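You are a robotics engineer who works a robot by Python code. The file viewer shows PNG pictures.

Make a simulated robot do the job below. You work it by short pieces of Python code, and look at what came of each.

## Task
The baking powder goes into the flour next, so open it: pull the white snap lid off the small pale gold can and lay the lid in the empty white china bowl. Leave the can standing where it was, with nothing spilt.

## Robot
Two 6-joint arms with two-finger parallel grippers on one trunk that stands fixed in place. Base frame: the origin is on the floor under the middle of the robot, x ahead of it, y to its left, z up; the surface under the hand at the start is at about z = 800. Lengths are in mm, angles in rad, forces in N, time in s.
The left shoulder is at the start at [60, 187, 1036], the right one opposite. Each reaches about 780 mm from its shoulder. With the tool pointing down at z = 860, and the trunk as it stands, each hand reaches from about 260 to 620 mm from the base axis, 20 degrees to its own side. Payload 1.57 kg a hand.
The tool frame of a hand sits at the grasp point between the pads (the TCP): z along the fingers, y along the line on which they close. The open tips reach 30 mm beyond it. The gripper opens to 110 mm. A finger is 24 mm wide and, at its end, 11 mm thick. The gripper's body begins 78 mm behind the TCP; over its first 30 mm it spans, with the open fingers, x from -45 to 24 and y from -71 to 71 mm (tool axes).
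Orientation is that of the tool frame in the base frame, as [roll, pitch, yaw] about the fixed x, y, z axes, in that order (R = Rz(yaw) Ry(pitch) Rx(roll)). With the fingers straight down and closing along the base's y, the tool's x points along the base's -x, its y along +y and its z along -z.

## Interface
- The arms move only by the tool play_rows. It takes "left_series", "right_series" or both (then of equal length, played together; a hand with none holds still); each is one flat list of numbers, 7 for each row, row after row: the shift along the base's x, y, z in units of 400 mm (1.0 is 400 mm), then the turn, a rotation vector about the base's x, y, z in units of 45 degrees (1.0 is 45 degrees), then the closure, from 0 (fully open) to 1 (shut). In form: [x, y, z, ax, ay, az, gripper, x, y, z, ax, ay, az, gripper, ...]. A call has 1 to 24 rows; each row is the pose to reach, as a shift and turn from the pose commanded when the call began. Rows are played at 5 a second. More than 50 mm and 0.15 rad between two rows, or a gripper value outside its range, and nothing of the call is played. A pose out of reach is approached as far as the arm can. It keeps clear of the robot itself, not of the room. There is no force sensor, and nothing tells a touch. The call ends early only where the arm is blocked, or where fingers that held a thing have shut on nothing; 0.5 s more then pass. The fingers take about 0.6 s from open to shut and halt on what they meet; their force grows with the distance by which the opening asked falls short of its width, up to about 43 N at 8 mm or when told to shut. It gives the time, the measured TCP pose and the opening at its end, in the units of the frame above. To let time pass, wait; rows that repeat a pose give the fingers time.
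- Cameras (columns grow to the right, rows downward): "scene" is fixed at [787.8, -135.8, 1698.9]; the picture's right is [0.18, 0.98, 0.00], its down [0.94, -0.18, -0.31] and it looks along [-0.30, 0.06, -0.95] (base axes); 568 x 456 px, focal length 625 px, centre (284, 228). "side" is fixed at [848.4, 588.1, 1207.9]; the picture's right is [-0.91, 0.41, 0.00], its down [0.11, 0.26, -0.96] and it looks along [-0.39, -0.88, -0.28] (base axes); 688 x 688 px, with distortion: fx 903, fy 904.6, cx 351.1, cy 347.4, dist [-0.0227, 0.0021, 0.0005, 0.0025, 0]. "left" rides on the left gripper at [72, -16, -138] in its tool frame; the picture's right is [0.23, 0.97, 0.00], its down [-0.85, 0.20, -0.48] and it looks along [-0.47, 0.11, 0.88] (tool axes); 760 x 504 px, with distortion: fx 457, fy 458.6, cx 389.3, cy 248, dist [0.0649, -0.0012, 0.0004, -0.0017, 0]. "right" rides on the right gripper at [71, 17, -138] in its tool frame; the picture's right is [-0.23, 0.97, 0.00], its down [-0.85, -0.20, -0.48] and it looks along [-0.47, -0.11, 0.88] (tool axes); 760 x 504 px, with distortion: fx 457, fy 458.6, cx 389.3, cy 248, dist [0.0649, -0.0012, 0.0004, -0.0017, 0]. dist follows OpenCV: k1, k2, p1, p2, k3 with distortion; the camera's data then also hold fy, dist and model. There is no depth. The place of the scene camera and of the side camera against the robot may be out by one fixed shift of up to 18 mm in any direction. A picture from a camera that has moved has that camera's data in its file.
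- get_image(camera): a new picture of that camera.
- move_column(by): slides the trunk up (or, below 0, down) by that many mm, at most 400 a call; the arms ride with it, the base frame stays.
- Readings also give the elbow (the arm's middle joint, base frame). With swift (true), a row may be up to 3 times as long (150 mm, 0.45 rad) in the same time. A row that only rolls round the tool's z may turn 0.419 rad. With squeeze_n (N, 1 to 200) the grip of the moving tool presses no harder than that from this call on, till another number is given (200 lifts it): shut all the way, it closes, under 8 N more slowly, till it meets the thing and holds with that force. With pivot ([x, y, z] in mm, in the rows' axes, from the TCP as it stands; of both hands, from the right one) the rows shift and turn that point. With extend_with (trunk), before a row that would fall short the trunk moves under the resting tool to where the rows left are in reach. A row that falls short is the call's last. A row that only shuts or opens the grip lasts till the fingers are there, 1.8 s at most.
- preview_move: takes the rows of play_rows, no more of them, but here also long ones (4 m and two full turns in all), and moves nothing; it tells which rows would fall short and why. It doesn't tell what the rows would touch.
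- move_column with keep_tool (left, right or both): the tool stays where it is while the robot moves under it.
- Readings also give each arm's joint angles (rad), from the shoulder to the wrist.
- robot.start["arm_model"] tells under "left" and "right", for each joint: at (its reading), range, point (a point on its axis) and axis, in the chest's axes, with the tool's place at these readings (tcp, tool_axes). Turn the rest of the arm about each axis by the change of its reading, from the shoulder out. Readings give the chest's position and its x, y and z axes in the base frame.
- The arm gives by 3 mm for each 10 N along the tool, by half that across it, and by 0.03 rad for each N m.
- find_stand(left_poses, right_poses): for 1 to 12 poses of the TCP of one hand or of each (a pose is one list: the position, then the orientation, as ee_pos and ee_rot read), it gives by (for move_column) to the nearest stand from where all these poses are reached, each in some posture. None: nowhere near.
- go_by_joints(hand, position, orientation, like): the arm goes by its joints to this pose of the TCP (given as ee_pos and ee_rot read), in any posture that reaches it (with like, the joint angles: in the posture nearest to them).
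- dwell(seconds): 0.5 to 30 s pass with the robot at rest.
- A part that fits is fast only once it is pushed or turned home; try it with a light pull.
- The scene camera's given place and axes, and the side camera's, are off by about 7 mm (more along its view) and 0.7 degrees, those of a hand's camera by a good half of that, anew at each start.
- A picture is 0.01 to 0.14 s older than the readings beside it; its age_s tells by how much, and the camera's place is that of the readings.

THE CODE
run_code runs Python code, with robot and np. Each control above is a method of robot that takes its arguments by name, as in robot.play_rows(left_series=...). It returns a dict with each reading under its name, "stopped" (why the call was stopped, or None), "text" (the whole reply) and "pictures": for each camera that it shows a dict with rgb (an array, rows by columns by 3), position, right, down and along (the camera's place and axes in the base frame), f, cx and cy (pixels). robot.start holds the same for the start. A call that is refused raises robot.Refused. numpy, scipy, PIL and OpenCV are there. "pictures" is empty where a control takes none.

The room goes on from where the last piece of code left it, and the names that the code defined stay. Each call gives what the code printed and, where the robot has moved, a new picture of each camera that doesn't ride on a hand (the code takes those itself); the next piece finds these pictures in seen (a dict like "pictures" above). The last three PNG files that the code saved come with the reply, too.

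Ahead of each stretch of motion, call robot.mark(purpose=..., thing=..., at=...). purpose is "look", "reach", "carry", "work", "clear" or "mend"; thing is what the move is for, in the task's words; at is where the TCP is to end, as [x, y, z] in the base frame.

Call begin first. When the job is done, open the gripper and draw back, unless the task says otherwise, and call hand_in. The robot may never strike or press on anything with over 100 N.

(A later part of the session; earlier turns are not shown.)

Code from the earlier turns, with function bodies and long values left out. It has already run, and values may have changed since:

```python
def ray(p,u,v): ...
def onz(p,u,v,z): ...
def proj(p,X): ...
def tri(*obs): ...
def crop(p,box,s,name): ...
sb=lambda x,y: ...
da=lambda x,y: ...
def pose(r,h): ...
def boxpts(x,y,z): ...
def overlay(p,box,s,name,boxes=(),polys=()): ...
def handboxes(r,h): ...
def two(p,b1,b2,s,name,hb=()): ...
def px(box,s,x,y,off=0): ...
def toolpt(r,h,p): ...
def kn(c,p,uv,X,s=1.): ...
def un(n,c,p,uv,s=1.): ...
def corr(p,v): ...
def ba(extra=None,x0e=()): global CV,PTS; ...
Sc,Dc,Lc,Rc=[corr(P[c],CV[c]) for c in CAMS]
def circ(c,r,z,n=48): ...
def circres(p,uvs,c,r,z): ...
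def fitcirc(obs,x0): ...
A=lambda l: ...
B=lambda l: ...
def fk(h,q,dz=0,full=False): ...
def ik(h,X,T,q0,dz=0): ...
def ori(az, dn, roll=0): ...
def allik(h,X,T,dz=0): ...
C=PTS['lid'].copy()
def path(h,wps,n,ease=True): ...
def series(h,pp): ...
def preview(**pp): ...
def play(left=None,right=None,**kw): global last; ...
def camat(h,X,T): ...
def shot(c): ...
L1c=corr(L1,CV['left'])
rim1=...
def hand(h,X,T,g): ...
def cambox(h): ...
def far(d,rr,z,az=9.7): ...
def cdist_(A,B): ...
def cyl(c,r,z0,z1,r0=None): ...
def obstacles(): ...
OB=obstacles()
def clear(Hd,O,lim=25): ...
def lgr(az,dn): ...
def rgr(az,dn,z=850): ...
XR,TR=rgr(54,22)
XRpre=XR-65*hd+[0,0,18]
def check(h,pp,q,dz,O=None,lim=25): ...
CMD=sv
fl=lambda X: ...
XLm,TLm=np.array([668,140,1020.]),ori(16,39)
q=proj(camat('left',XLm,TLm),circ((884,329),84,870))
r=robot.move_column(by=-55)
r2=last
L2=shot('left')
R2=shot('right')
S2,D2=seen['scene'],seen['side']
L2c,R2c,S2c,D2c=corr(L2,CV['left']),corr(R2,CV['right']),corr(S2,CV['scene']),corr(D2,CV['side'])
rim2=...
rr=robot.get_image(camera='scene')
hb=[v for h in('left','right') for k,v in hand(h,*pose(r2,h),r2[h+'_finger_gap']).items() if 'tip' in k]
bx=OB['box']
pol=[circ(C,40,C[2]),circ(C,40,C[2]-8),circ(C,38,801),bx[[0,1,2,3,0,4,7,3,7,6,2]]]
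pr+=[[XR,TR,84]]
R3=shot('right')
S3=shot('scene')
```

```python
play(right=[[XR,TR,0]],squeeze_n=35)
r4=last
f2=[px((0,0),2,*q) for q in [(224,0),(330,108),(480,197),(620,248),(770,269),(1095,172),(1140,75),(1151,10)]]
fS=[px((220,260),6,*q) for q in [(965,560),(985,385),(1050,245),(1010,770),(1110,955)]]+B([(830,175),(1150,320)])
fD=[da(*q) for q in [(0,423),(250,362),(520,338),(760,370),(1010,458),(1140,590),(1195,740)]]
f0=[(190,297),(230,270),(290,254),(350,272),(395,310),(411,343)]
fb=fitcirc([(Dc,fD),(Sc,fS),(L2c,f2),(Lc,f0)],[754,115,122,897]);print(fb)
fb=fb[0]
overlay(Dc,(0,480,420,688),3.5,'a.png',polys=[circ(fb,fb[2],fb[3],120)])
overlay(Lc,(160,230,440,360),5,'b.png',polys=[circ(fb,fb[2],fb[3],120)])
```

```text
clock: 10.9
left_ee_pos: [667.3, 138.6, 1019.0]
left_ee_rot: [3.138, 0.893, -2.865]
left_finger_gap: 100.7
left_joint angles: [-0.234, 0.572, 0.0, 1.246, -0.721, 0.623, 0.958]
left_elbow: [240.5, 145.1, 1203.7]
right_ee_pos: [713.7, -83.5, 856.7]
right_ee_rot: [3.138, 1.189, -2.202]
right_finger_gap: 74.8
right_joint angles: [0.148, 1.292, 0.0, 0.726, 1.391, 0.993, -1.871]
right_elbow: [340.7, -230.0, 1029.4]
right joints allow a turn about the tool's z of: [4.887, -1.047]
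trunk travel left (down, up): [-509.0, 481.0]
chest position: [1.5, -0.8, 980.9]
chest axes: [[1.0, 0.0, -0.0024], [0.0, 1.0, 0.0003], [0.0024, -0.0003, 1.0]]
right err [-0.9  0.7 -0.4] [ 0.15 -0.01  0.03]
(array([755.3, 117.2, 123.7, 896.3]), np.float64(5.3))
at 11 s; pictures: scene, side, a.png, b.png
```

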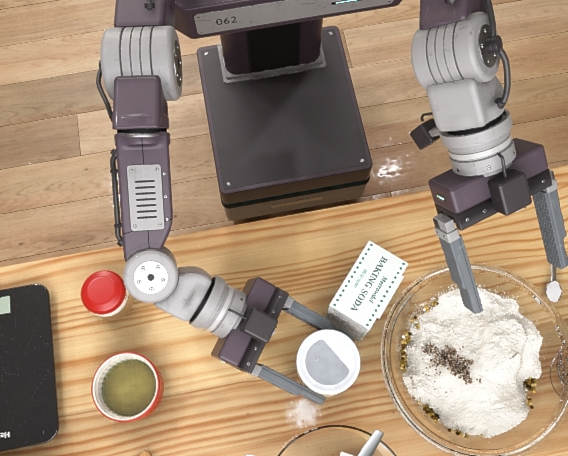

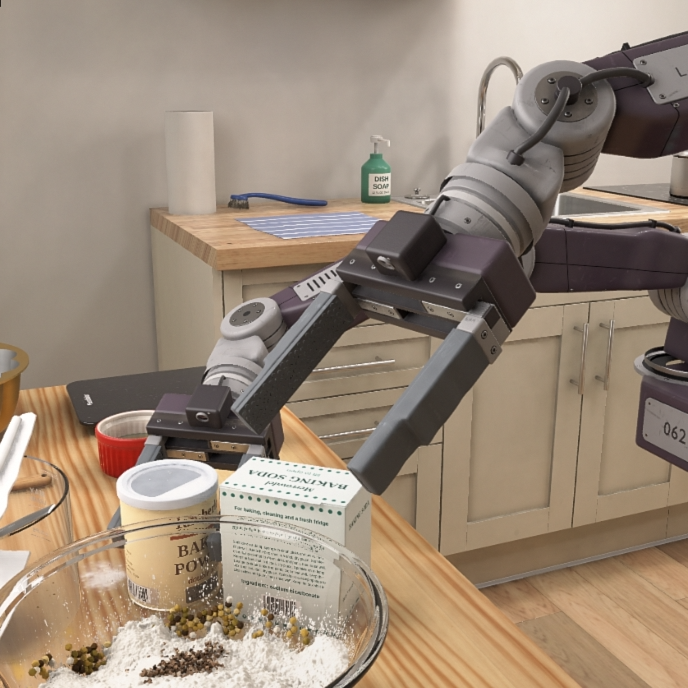

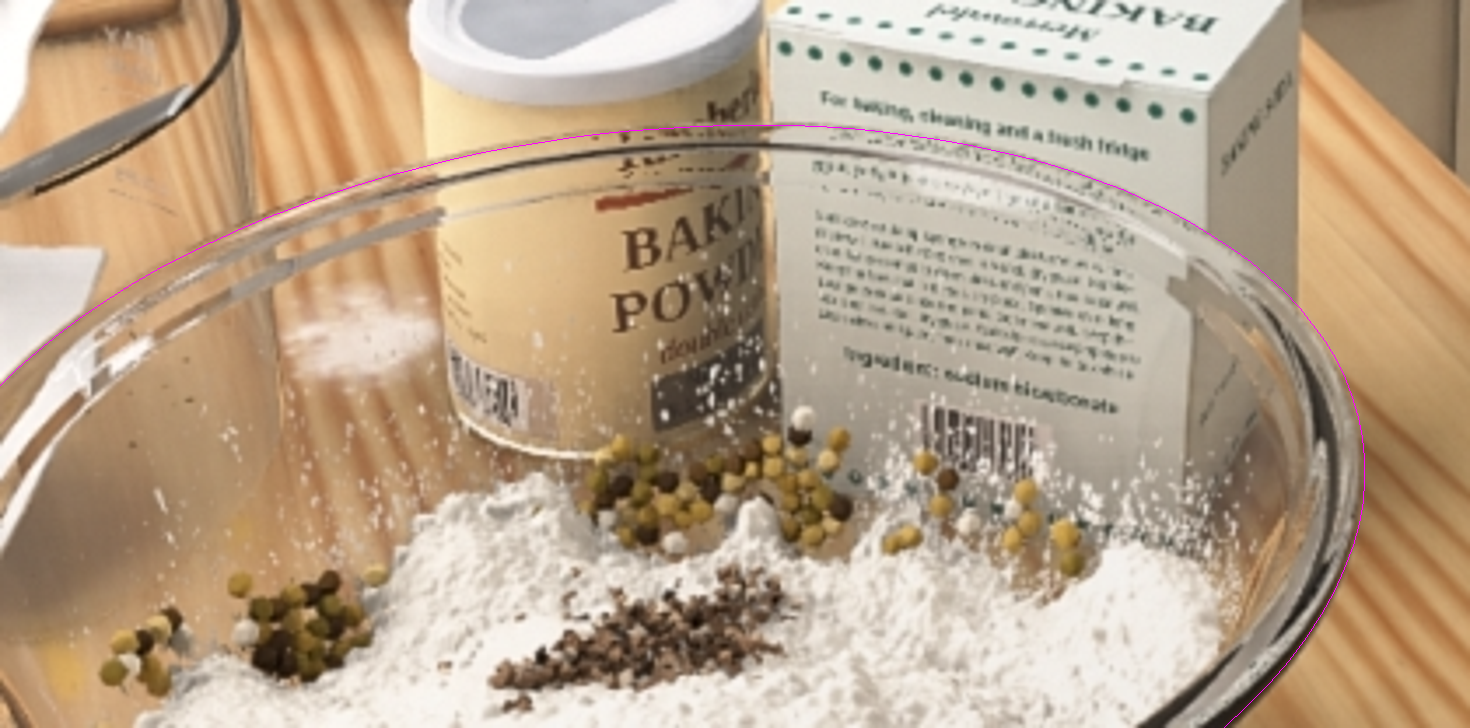

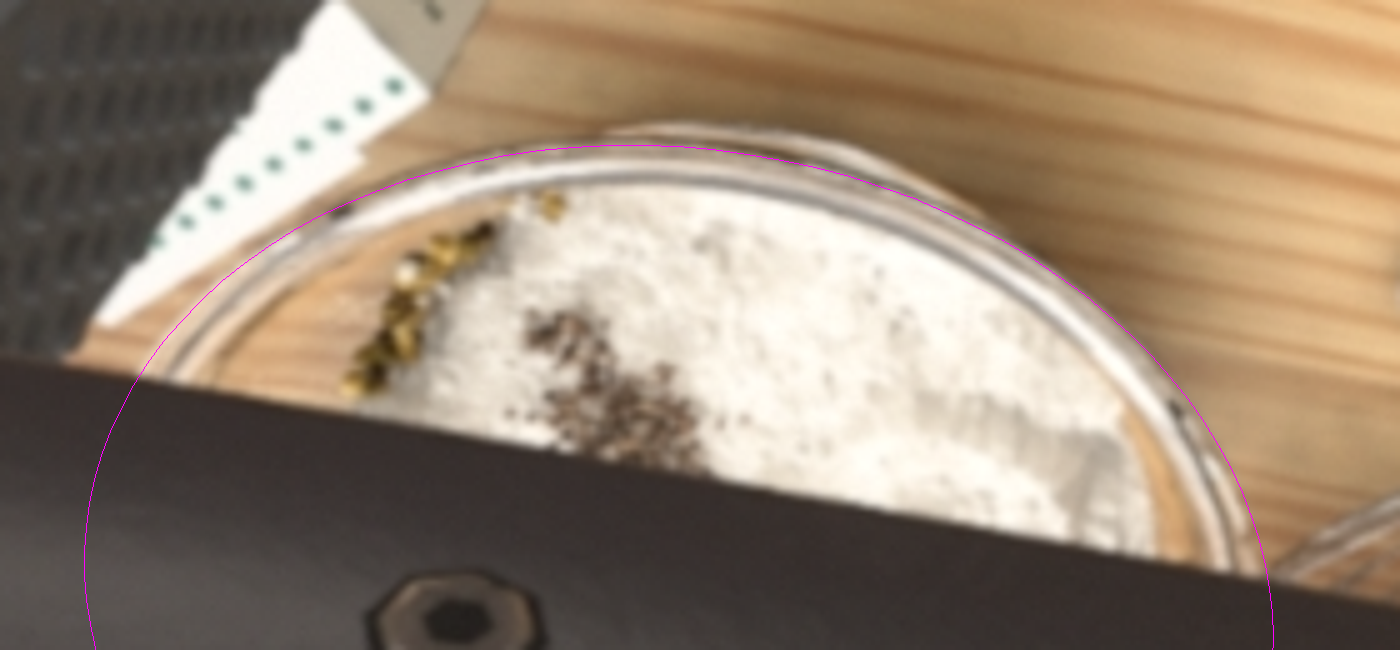

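```python
def hand(h,X,T,g):
    g=g/2
    Bs={'tip+':boxpts((-12,12),(g,g+11),(-4,30)),'tip-':boxpts((-12,12),(-g-11,-g),(-4,30)),'fin+':boxpts((-12.5,12.5),(g,g+15),(-85,-4)),'fin-':boxpts((-12.5,12.5),(-g-15,-g),(-85,-4)),
        'palm':boxpts((-24,24),(-56,56),(-128,-78)),'blk':boxpts((-45,-20),(-17,17),(-120,-82)),'wrist':boxpts((-36,36),(-36,36),(-280,-128)),'cam':cambox(h)}
    return {k:X+B@T.T for k,B in Bs.items()}
C=PTS['lid']+[.5,-.4,0];OB=obstacles();OB['flour']=cyl(fb[:2],124,800,897.5,85)
def lgr(az,dn): T=ori(az,dn);return np.r_[C[:2],C[2]-4]-T@[7,0,22],T
RH={'R'+k:v for k,v in hand('right',XR,TR,75).items()}
for az,dn in[(-30,30),(-32,30),(-32,33),(-35,30),(-35,33)]:
    X,T=lgr(az,dn);print('L',az,dn,X.round(),clear(hand('left',X,T,88),{**{k:v for k,v in OB.items() if k not in('can','lid')},**RH},18))
XL,TL=lgr(-33,31)
XLpre=XL+[0,0,28]-10*TL[:,2]
pl=path('left',[(XLpre,TL,88)],10);ql=check('left',pl,last['left_joint angles'],-55,{**OB,**RH});preview(left=pl+[[XL,TL,88]])
```

```text
L -30 30 [712. -63. 910.] [(4.6, 'fin+', 'flour'), (7.3, 'tip+', 'flour'), (9.6, 'cam', 'box'), (10.8, 'fin+', 'box'), (15.5, 'fin-', 'Rblk'), (17.0, 'palm', 'box')]
L -32 30 [712. -62. 910.] [(4.6, 'fin+', 'flour'), (7.0, 'cam', 'box'), (7.3, 'tip+', 'flour'), (12.7, 'fin+', 'box'), (16.3, 'fin-', 'Rblk'), (17.0, 'palm', 'box')]
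L -32 33 [713. -63. 911.] [(5.9, 'fin+', 'flour'), (6.9, 'cam', 'box'), (8.2, 'tip+', 'flour'), (14.3, 'fin+', 'box'), (16.3, 'fin-', 'Rblk')]
L -35 30 [713. -61. 910.] [(4.7, 'fin+', 'flour'), (6.6, 'cam', 'box'), (7.5, 'tip+', 'flour'), (15.6, 'fin+', 'box'), (17.0, 'palm', 'box'), (17.6, 'fin-', 'Rblk')]
L -35 33 [713. -62. 911.] [(6.0, 'fin+', 'flour'), (6.6, 'cam', 'box'), (8.5, 'tip+', 'flour'), (17.2, 'fin+', 'box'), (17.4, 'fin-', 'Rblk')]
[ 670.  131. 1016.] 99 [-0.23  0.59  1.24 -0.69  0.59  0.91] 0.0 []
[ 673.  112. 1009.] 98 [-0.24  0.59  1.27 -0.68  0.5   0.87] 0.0 []
[ 678.   88. 1000.] 97 [-0.25  0.6   1.3  -0.63  0.41  0.79] 0.0 []
[682.  65. 991.] 95 [-0.26  0.63  1.31 -0.54  0.31  0.66] 0.0 []
[687.  41. 982.] 94 [-0.26  0.66  1.31 -0.36  0.24  0.43] 0.0 []
[691.  18. 973.] 93 [-0.26  0.7   1.28 -0.02  0.18  0.04] 0.0 []
[696.  -6. 964.] 91 [-0.27  0.75  1.24  0.45  0.18 -0.48] 0.0 []
[700. -29. 955.] 90 [-0.27  0.81  1.18  0.81  0.22 -0.89] 0.0 []
[704. -48. 947.] 89 [-0.27  0.86  1.1   0.95  0.28 -1.07] 0.0 [(24.3, 'tip+', 'flour'), (24.4, 'tip-', 'lid')]
[705. -57. 944.] 88 [-0.27  0.9   1.06  0.99  0.31 -1.13] 0.0 [(20.7, 'tip-', 'Rblk'), (21.2, 'tip+', 'lid'), (21.2, 'tip-', 'lid'), (21.3, 'fin-', 'Rblk')]
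every row is in reach
at 11 s; pictures: scene, side
```

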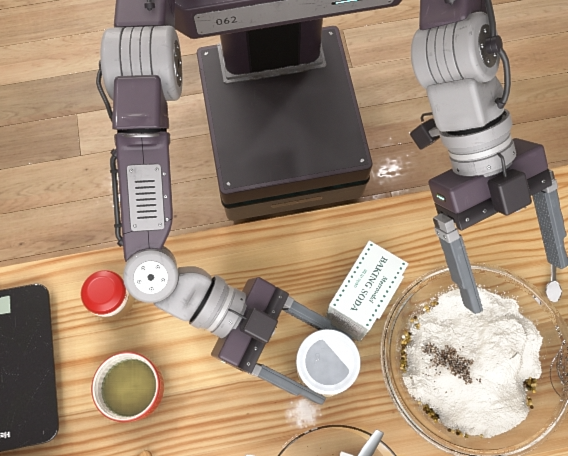

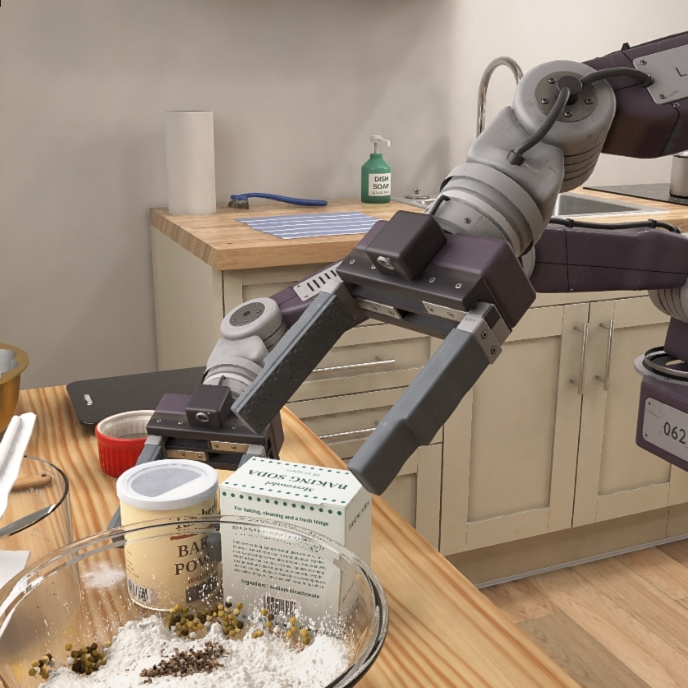

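```python
XL,TL=lgr(-30,32)
XLpre=XL+[0,0,22]-8*TL[:,2]
pl=path('left',[([697,15,995],ori(-10,37),94),(XLpre,TL,88)],11)
robot.mark(purpose='reach',thing='white snap lid',at=fl(XL))
play(left=pl)
r5=last;L5=shot('left');S5=shot('scene');D5=shot('side')
hb=[v for h in('left','right') for k,v in hand(h,*pose(r5,h),r5[h+'_finger_gap']).items() if 'tip' in k]
pol=[circ(C,40,C[2]),circ(C,40,C[2]-8),bx[[0,1,2,3,0]],circ(fb,fb[2],fb[3],120)[70:110]]
overlay(corr(L5,CV['left']),(180,0,640,320),3.3,'a.png',hb[:2],pol)
overlay(corr(S5,CV['scene']),(260,280,420,420),8,'b.png',hb,pol[:1])
overlay(corr(D5,CV['side']),(90,350,420,560),4.5,'c.png',hb[:2],pol[:2])
```

```text
clock: 13.7
left_ee_pos: [705.4, -60.1, 938.3]
left_ee_rot: [3.139, 1.015, 2.616]
left_finger_gap: 87.1
left_joint angles: [-0.298, 0.89, 0.0, 1.082, 0.871, 0.253, -0.977]
left_elbow: [291.5, 115.1, 1133.9]
right_ee_pos: [714.1, -83.9, 856.7]
right_ee_rot: [3.138, 1.189, -2.202]
right_finger_gap: 74.7
right_joint angles: [0.148, 1.295, 0.0, 0.719, 1.388, 0.995, -1.866]
right_elbow: [340.7, -230.0, 1029.4]
left joints allow a turn about the tool's z of: [2.094, -4.014]
trunk travel left (down, up): [-509.0, 481.0]
chest position: [1.6, -1.1, 980.9]
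chest axes: [[1.0, 0.0, -0.0024], [0.0, 1.0, 0.0006], [0.0024, -0.0006, 1.0]]
left err [-1.2 -0.6  1.1] [-0.01 -0.17  0.01]
at 14 s; pictures: scene, side, a.png, b.png, c.png
```

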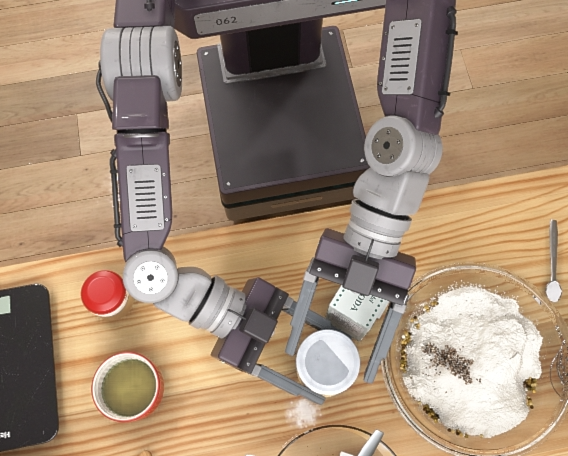

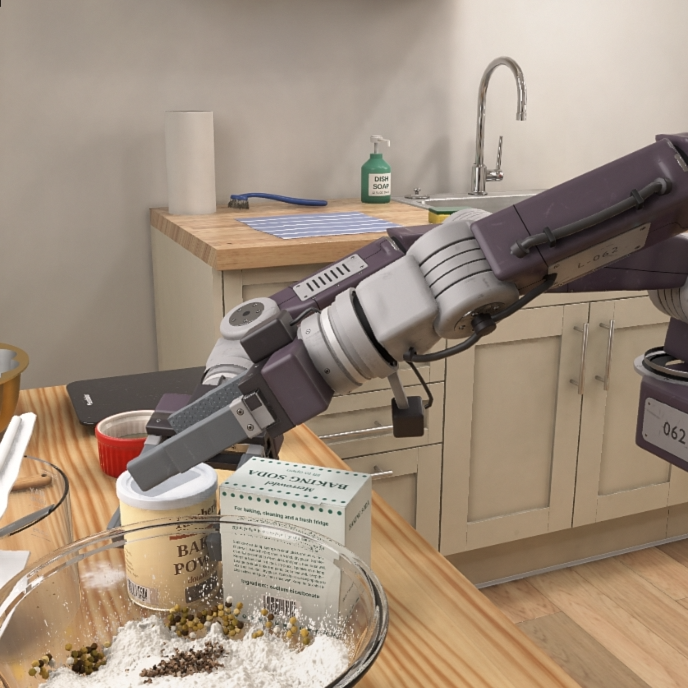

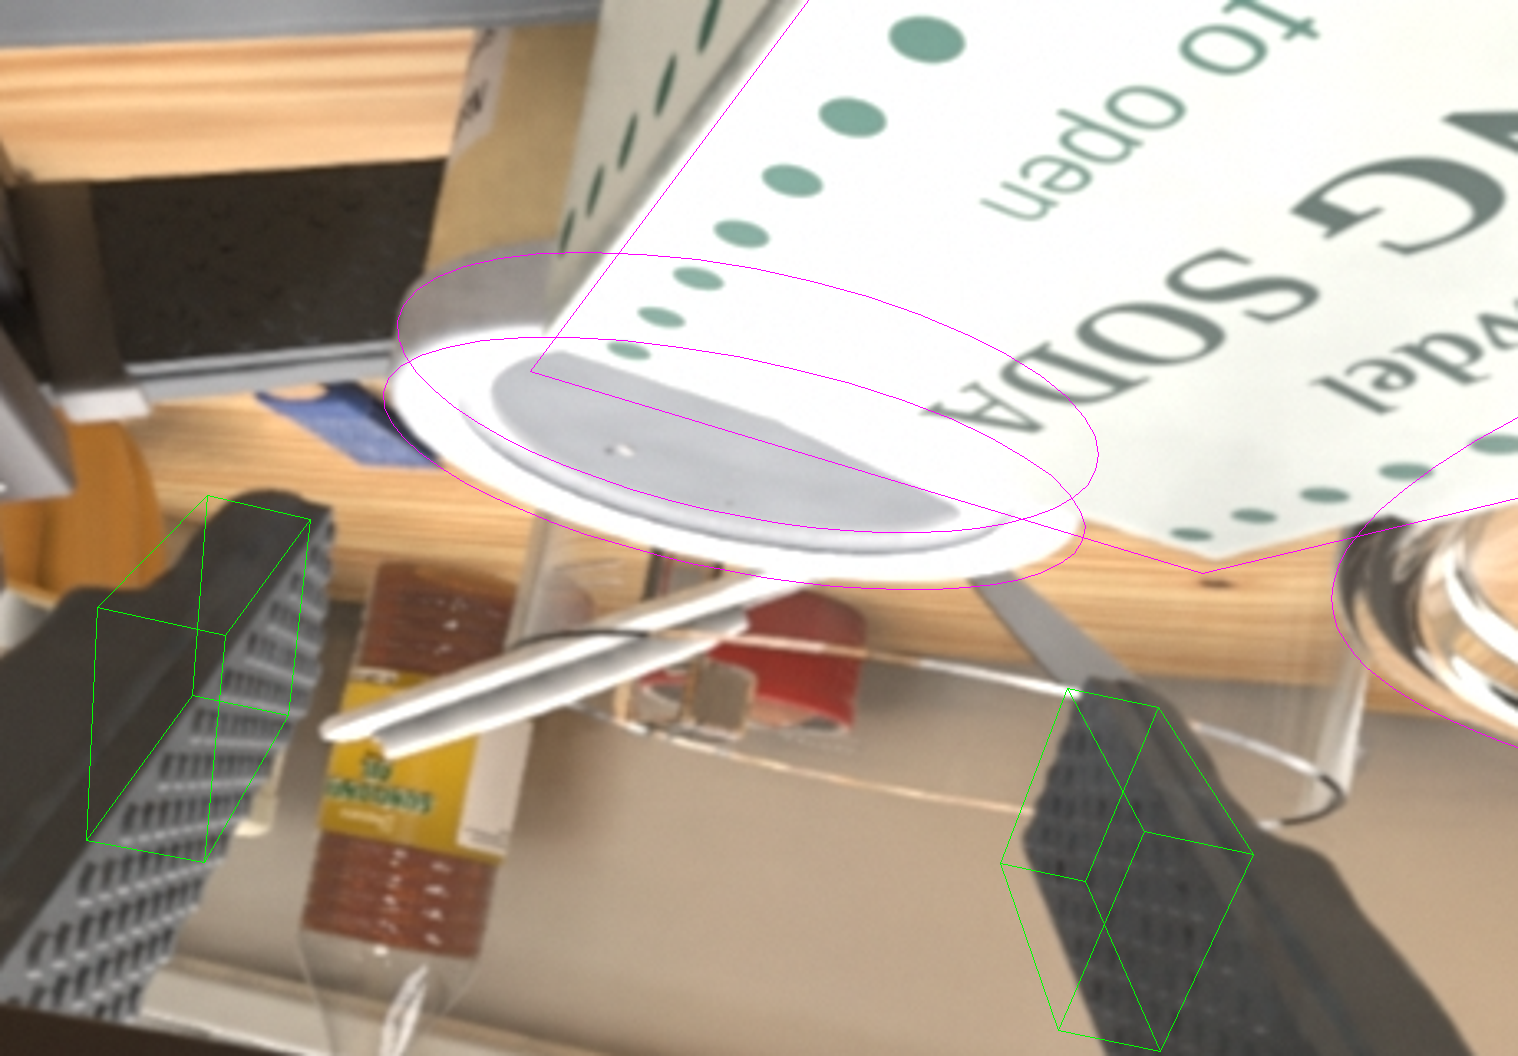

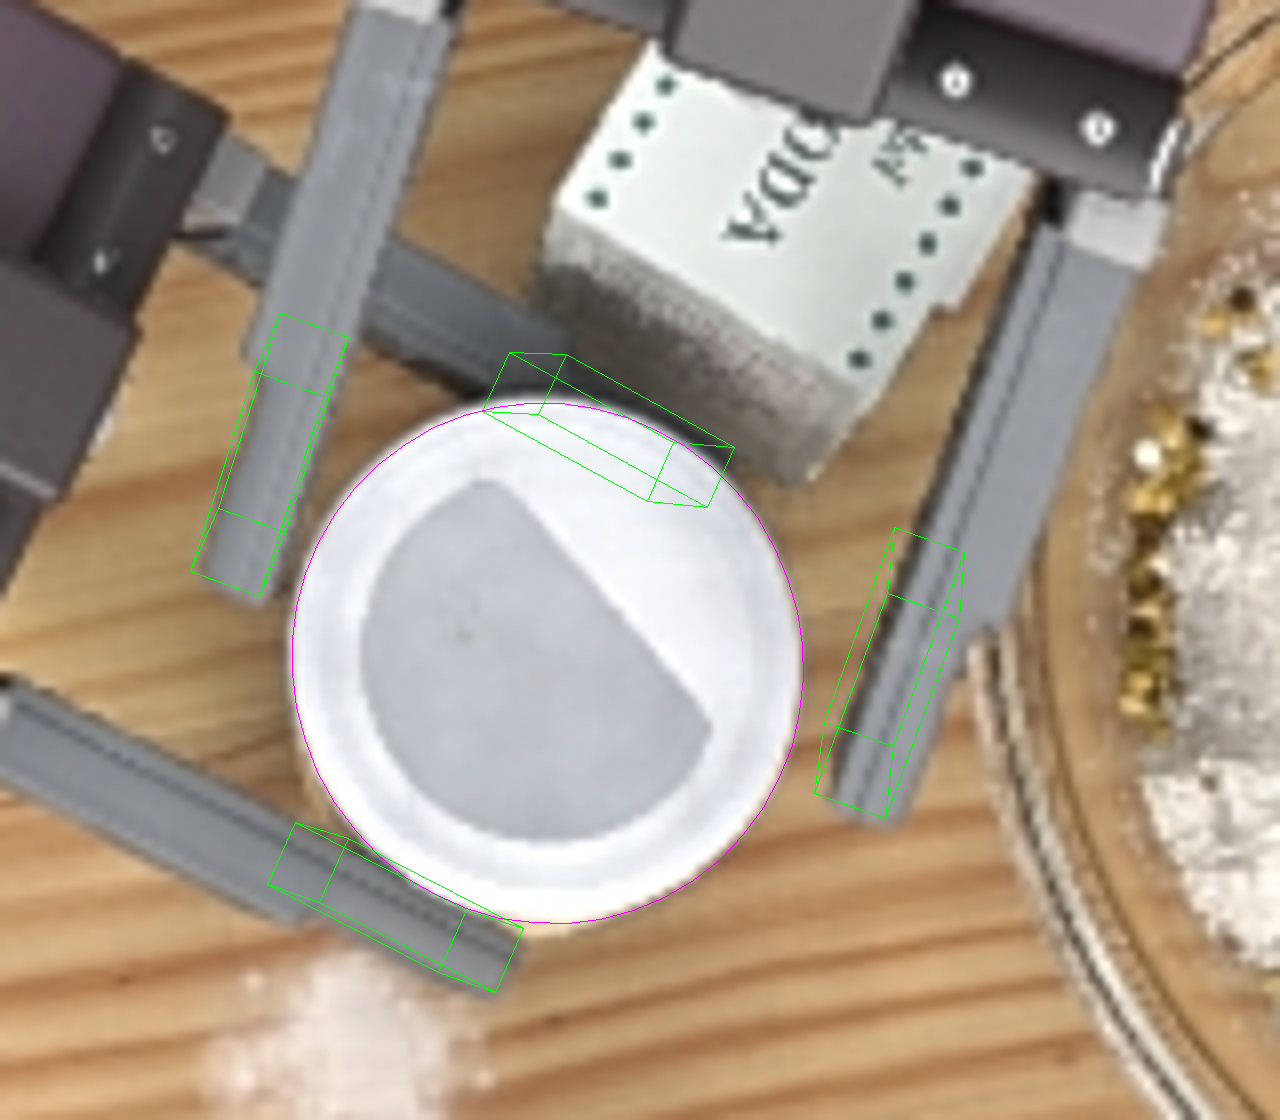

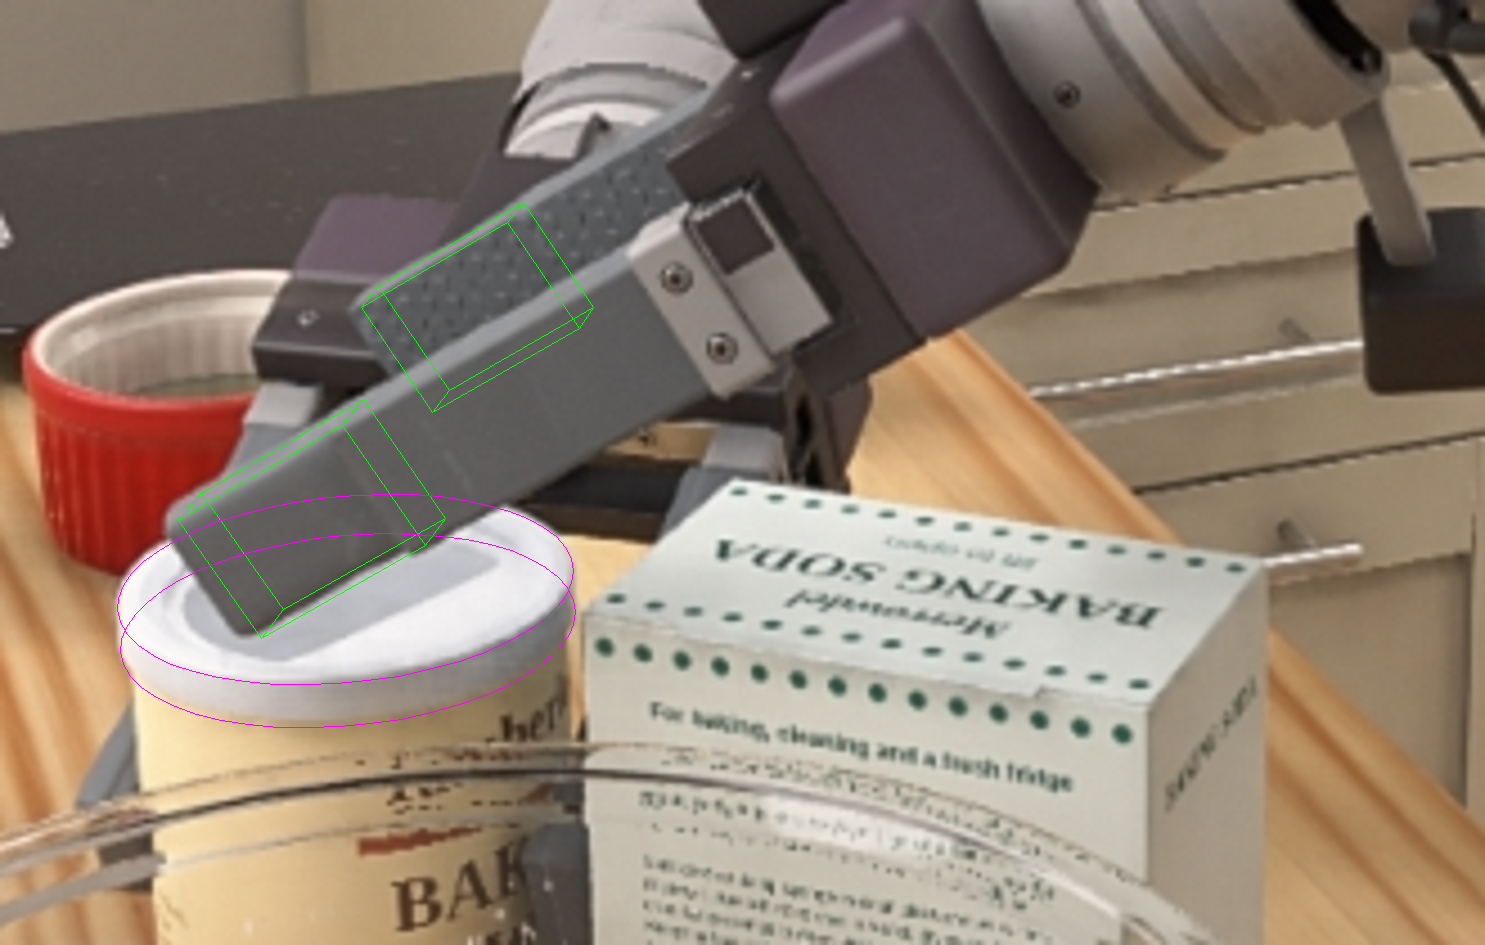

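```python
XL=XL-0.8*TL[:,1]+[0,0,-0.7]
play(left=path('left',[(XL,TL,88)],4))
r6=last;L6=shot('left');S6=shot('scene');D6=shot('side')
hb=[v for h in('left','right') for k,v in hand(h,*pose(r6,h),r6[h+'_finger_gap']).items() if 'tip' in k]
overlay(corr(L6,CV['left']),(180,60,640,380),3.3,'a.png',hb[:2],pol[:2])
overlay(corr(S6,CV['scene']),(260,280,420,420),8,'b.png')
overlay(corr(D6,CV['side']),(90,380,440,590),4.3,'c.png')
```

```text
clock: 14.9
left_ee_pos: [712.0, -64.4, 910.4]
left_ee_rot: [3.141, 1.012, 2.615]
left_finger_gap: 87.1
left_joint angles: [-0.304, 0.953, 0.0, 1.065, 1.014, 0.223, -1.122]
left_elbow: [304.3, 111.6, 1118.7]
right_ee_pos: [714.1, -83.9, 856.7]
right_ee_rot: [3.138, 1.189, -2.202]
right_finger_gap: 74.7
right_joint angles: [0.148, 1.295, 0.0, 0.719, 1.388, 0.995, -1.866]
right_elbow: [340.7, -230.0, 1029.4]
left joints allow a turn about the tool's z of: [1.92, -4.189]
trunk travel left (down, up): [-509.0, 481.0]
chest position: [1.7, -1.1, 980.9]
chest axes: [[1.0, 0.0, -0.0025], [0.0, 1.0, 0.0006], [0.0025, -0.0006, 1.0]]
left err [-0.1 -0.9  0.1] [ 0.02  0.01 -0.14]
at 15 s; pictures: scene, side, a.png, b.png, c.png
```

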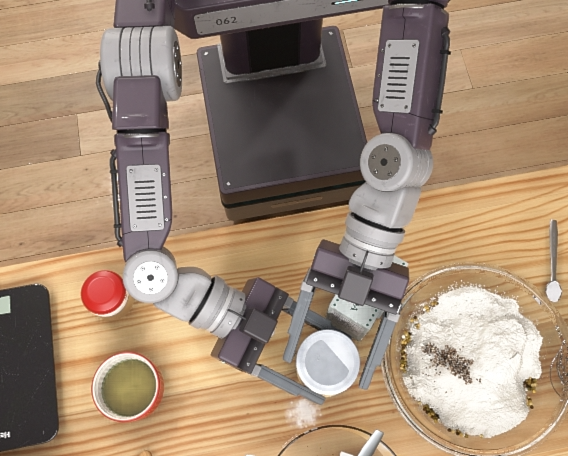

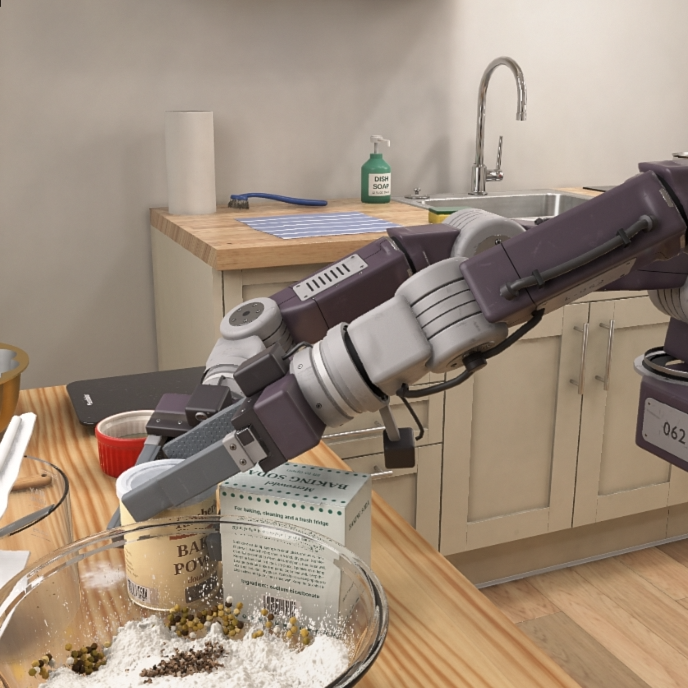

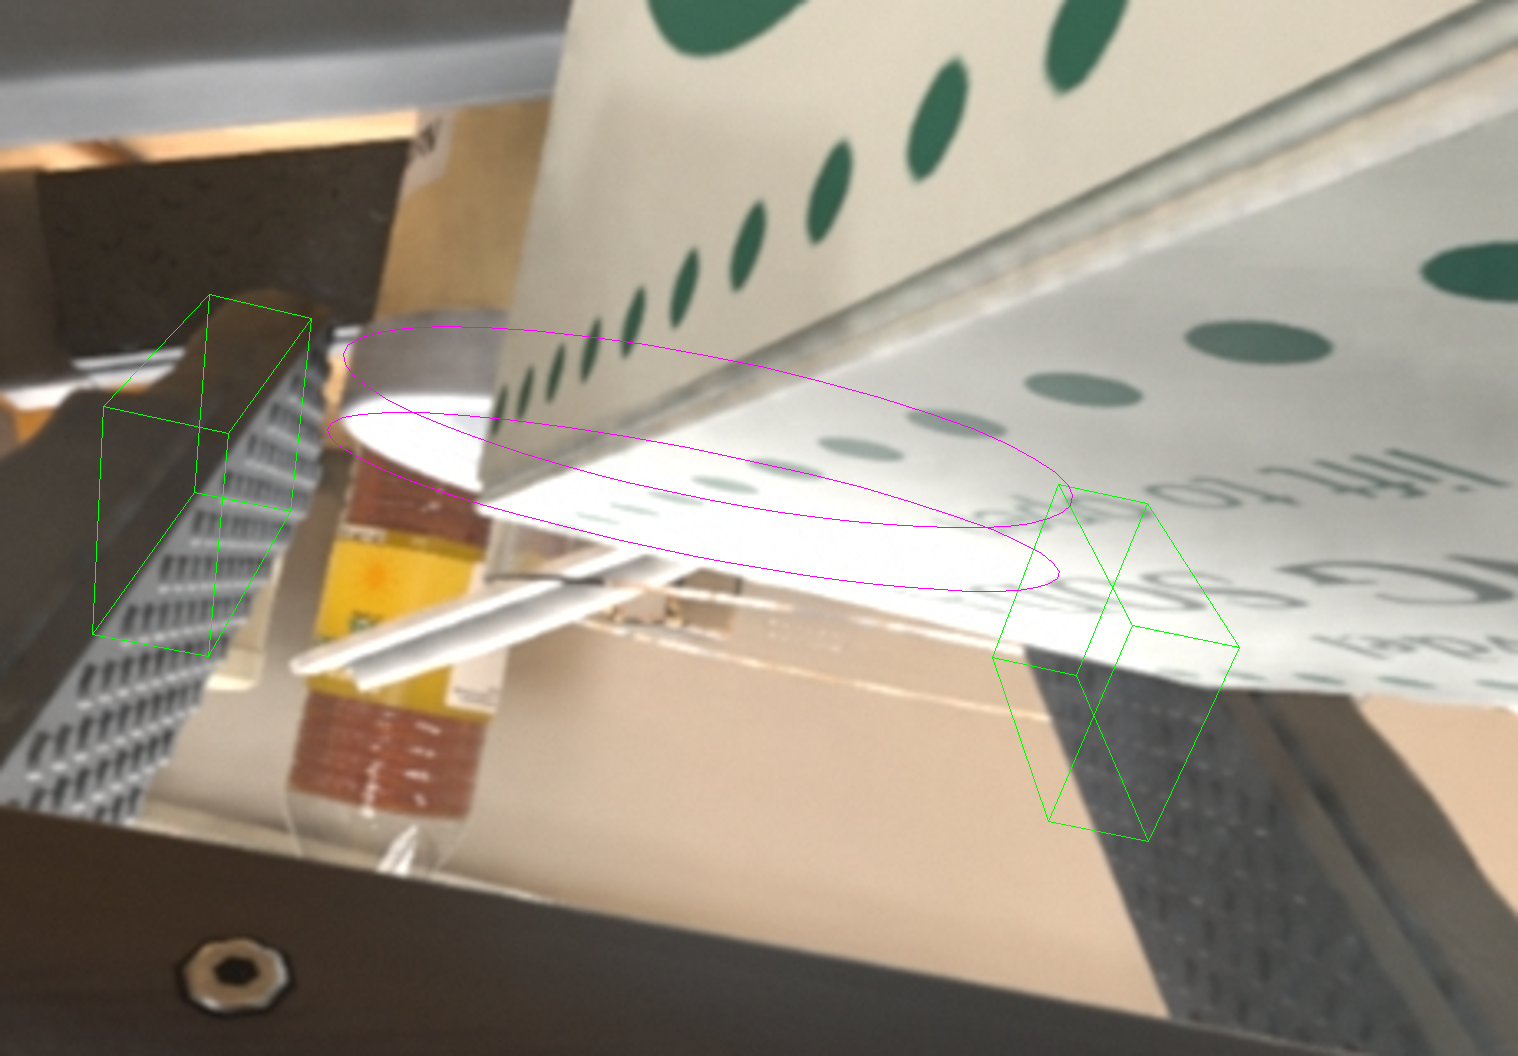

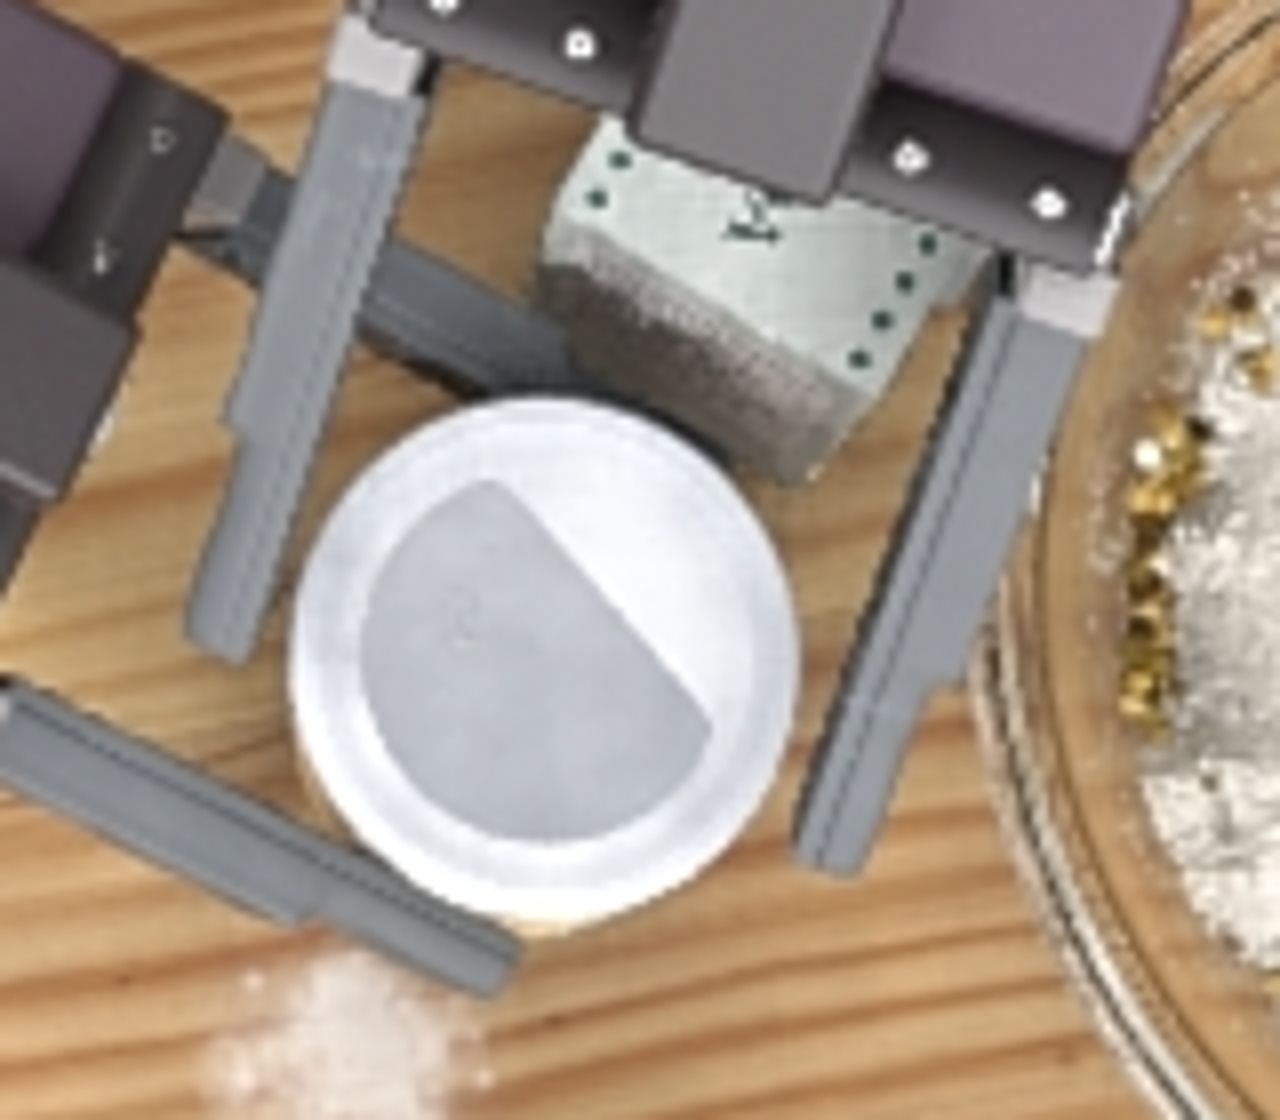

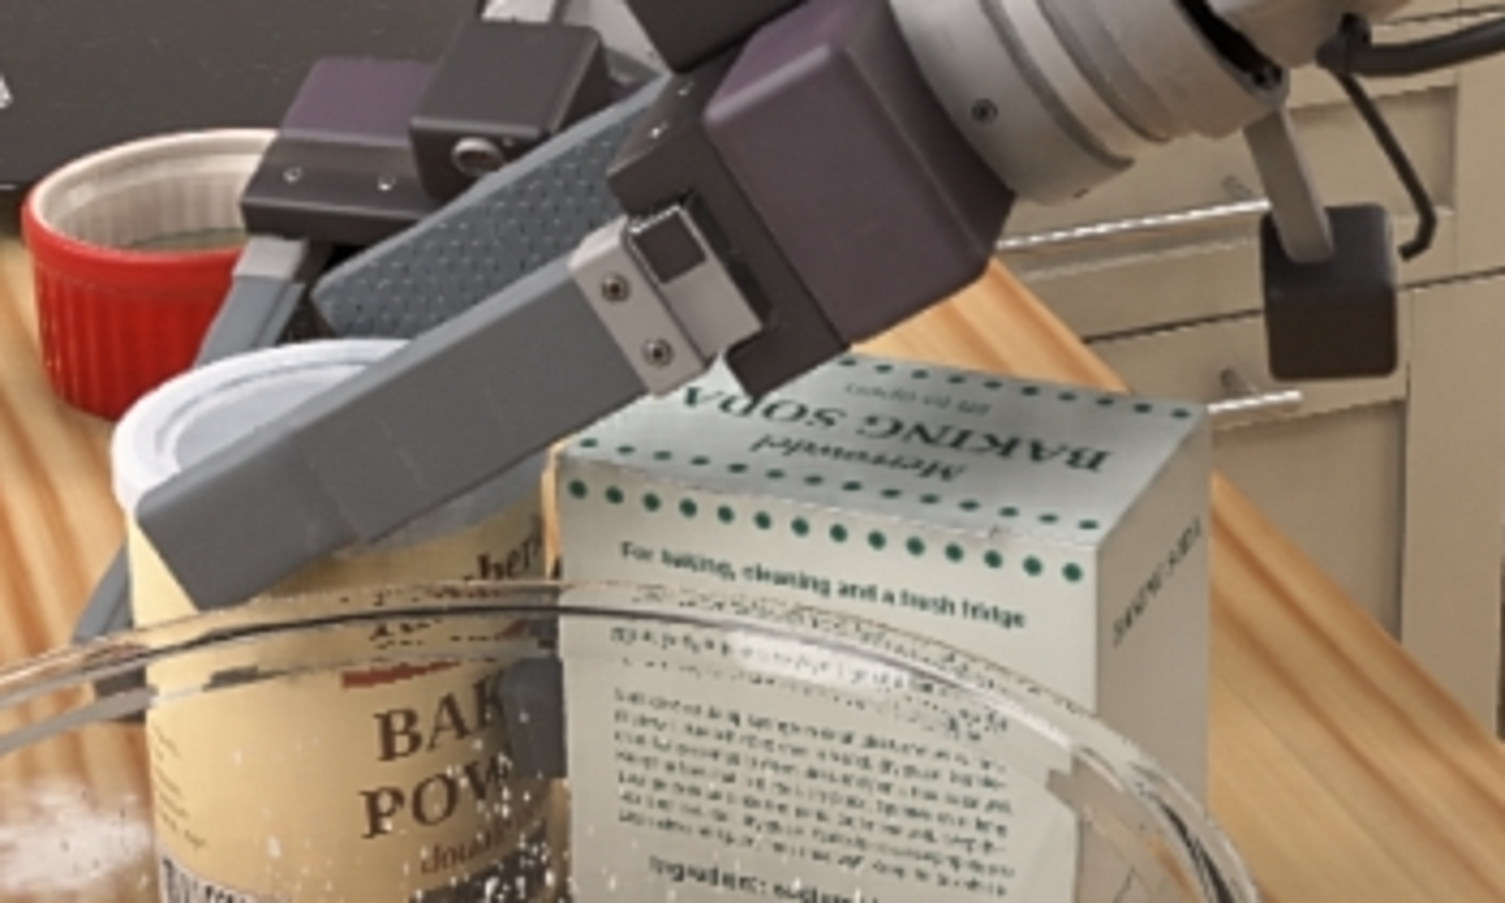

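```python
play(left=[[XL,TL,0]],squeeze_n=32)
if 76<last['left_finger_gap']<82:
    robot.mark(purpose='work',thing='white snap lid',at=fl(XL+[0,0,17]))
    zs=[1,2.5,4,5.5,7,8.5,10,12,14.5,17];zr=[-1,-2]+[-2.5]*8
    play(left=[[XL+[0,0,z],TL,0] for z in zs],right=[[XR+[0,0,z],TR,0] for z in zr])
r7=last;L7=shot('left');S7=shot('scene');D7=shot('side')
crop(L7,(180,0,640,320),3,'a.png');crop(S7,(260,280,420,420),6,'b.png');crop(D7,(90,380,440,630),4,'c.png')
```

```text
clock: 16.4
left_ee_pos: [711.6, -64.0, 909.8]
left_ee_rot: [3.141, 1.011, 2.615]
left_finger_gap: 80.1
left_joint angles: [-0.304, 0.955, 0.0, 1.058, 0.988, 0.227, -1.096]
left_elbow: [304.3, 111.6, 1118.7]
right_ee_pos: [714.1, -83.9, 856.7]
right_ee_rot: [3.138, 1.189, -2.202]
right_finger_gap: 74.7
right_joint angles: [0.148, 1.293, 0.0, 0.721, 1.388, 0.993, -1.868]
right_elbow: [340.7, -230.0, 1029.4]
left joints allow a turn about the tool's z of: [1.92, -4.189]
trunk travel left (down, up): [-509.0, 481.0]
chest position: [1.7, -1.2, 980.9]
chest axes: [[1.0, 0.0, -0.0026], [0.0, 1.0, 0.0007], [0.0026, -0.0007, 1.0]]
left err [-0.5 -0.5 -0.5] [ 0.05  0.05 -0.14]
clock: 19.3
left_ee_pos: [711.5, -62.8, 926.6]
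left_ee_rot: [-3.138, 1.008, 2.617]
left_finger_gap: 80.1
left_joint angles: [-0.302, 0.932, 0.0, 1.037, 0.841, 0.255, -0.946]
left_elbow: [296.0, 115.0, 1121.6]
right_ee_pos: [713.8, -83.6, 856.6]
right_ee_rot: [3.138, 1.191, -2.202]
right_finger_gap: 74.7
right_joint angles: [0.148, 1.295, 0.0, 0.721, 1.391, 0.993, -1.869]
right_elbow: [340.7, -230.0, 1029.4]
left joints allow a turn about the tool's z of: [2.094, -4.014]
right joints allow a turn about the tool's z of: [4.887, -1.047]
trunk travel left (down, up): [-509.0, 481.0]
chest position: [1.3, -0.8, 980.9]
chest axes: [[1.0, 0.0, -0.0021], [0.0, 1.0, 0.0003], [0.0021, -0.0003, 1.0]]
left err [-0.6  0.7 -0.7] [ 0.03  0.27 -0.23]
right err [-0.8  0.6  2. ] [ 0.24 -0.08  0.03]
at 19 s; pictures: scene, side, a.png, b.png, c.png
```

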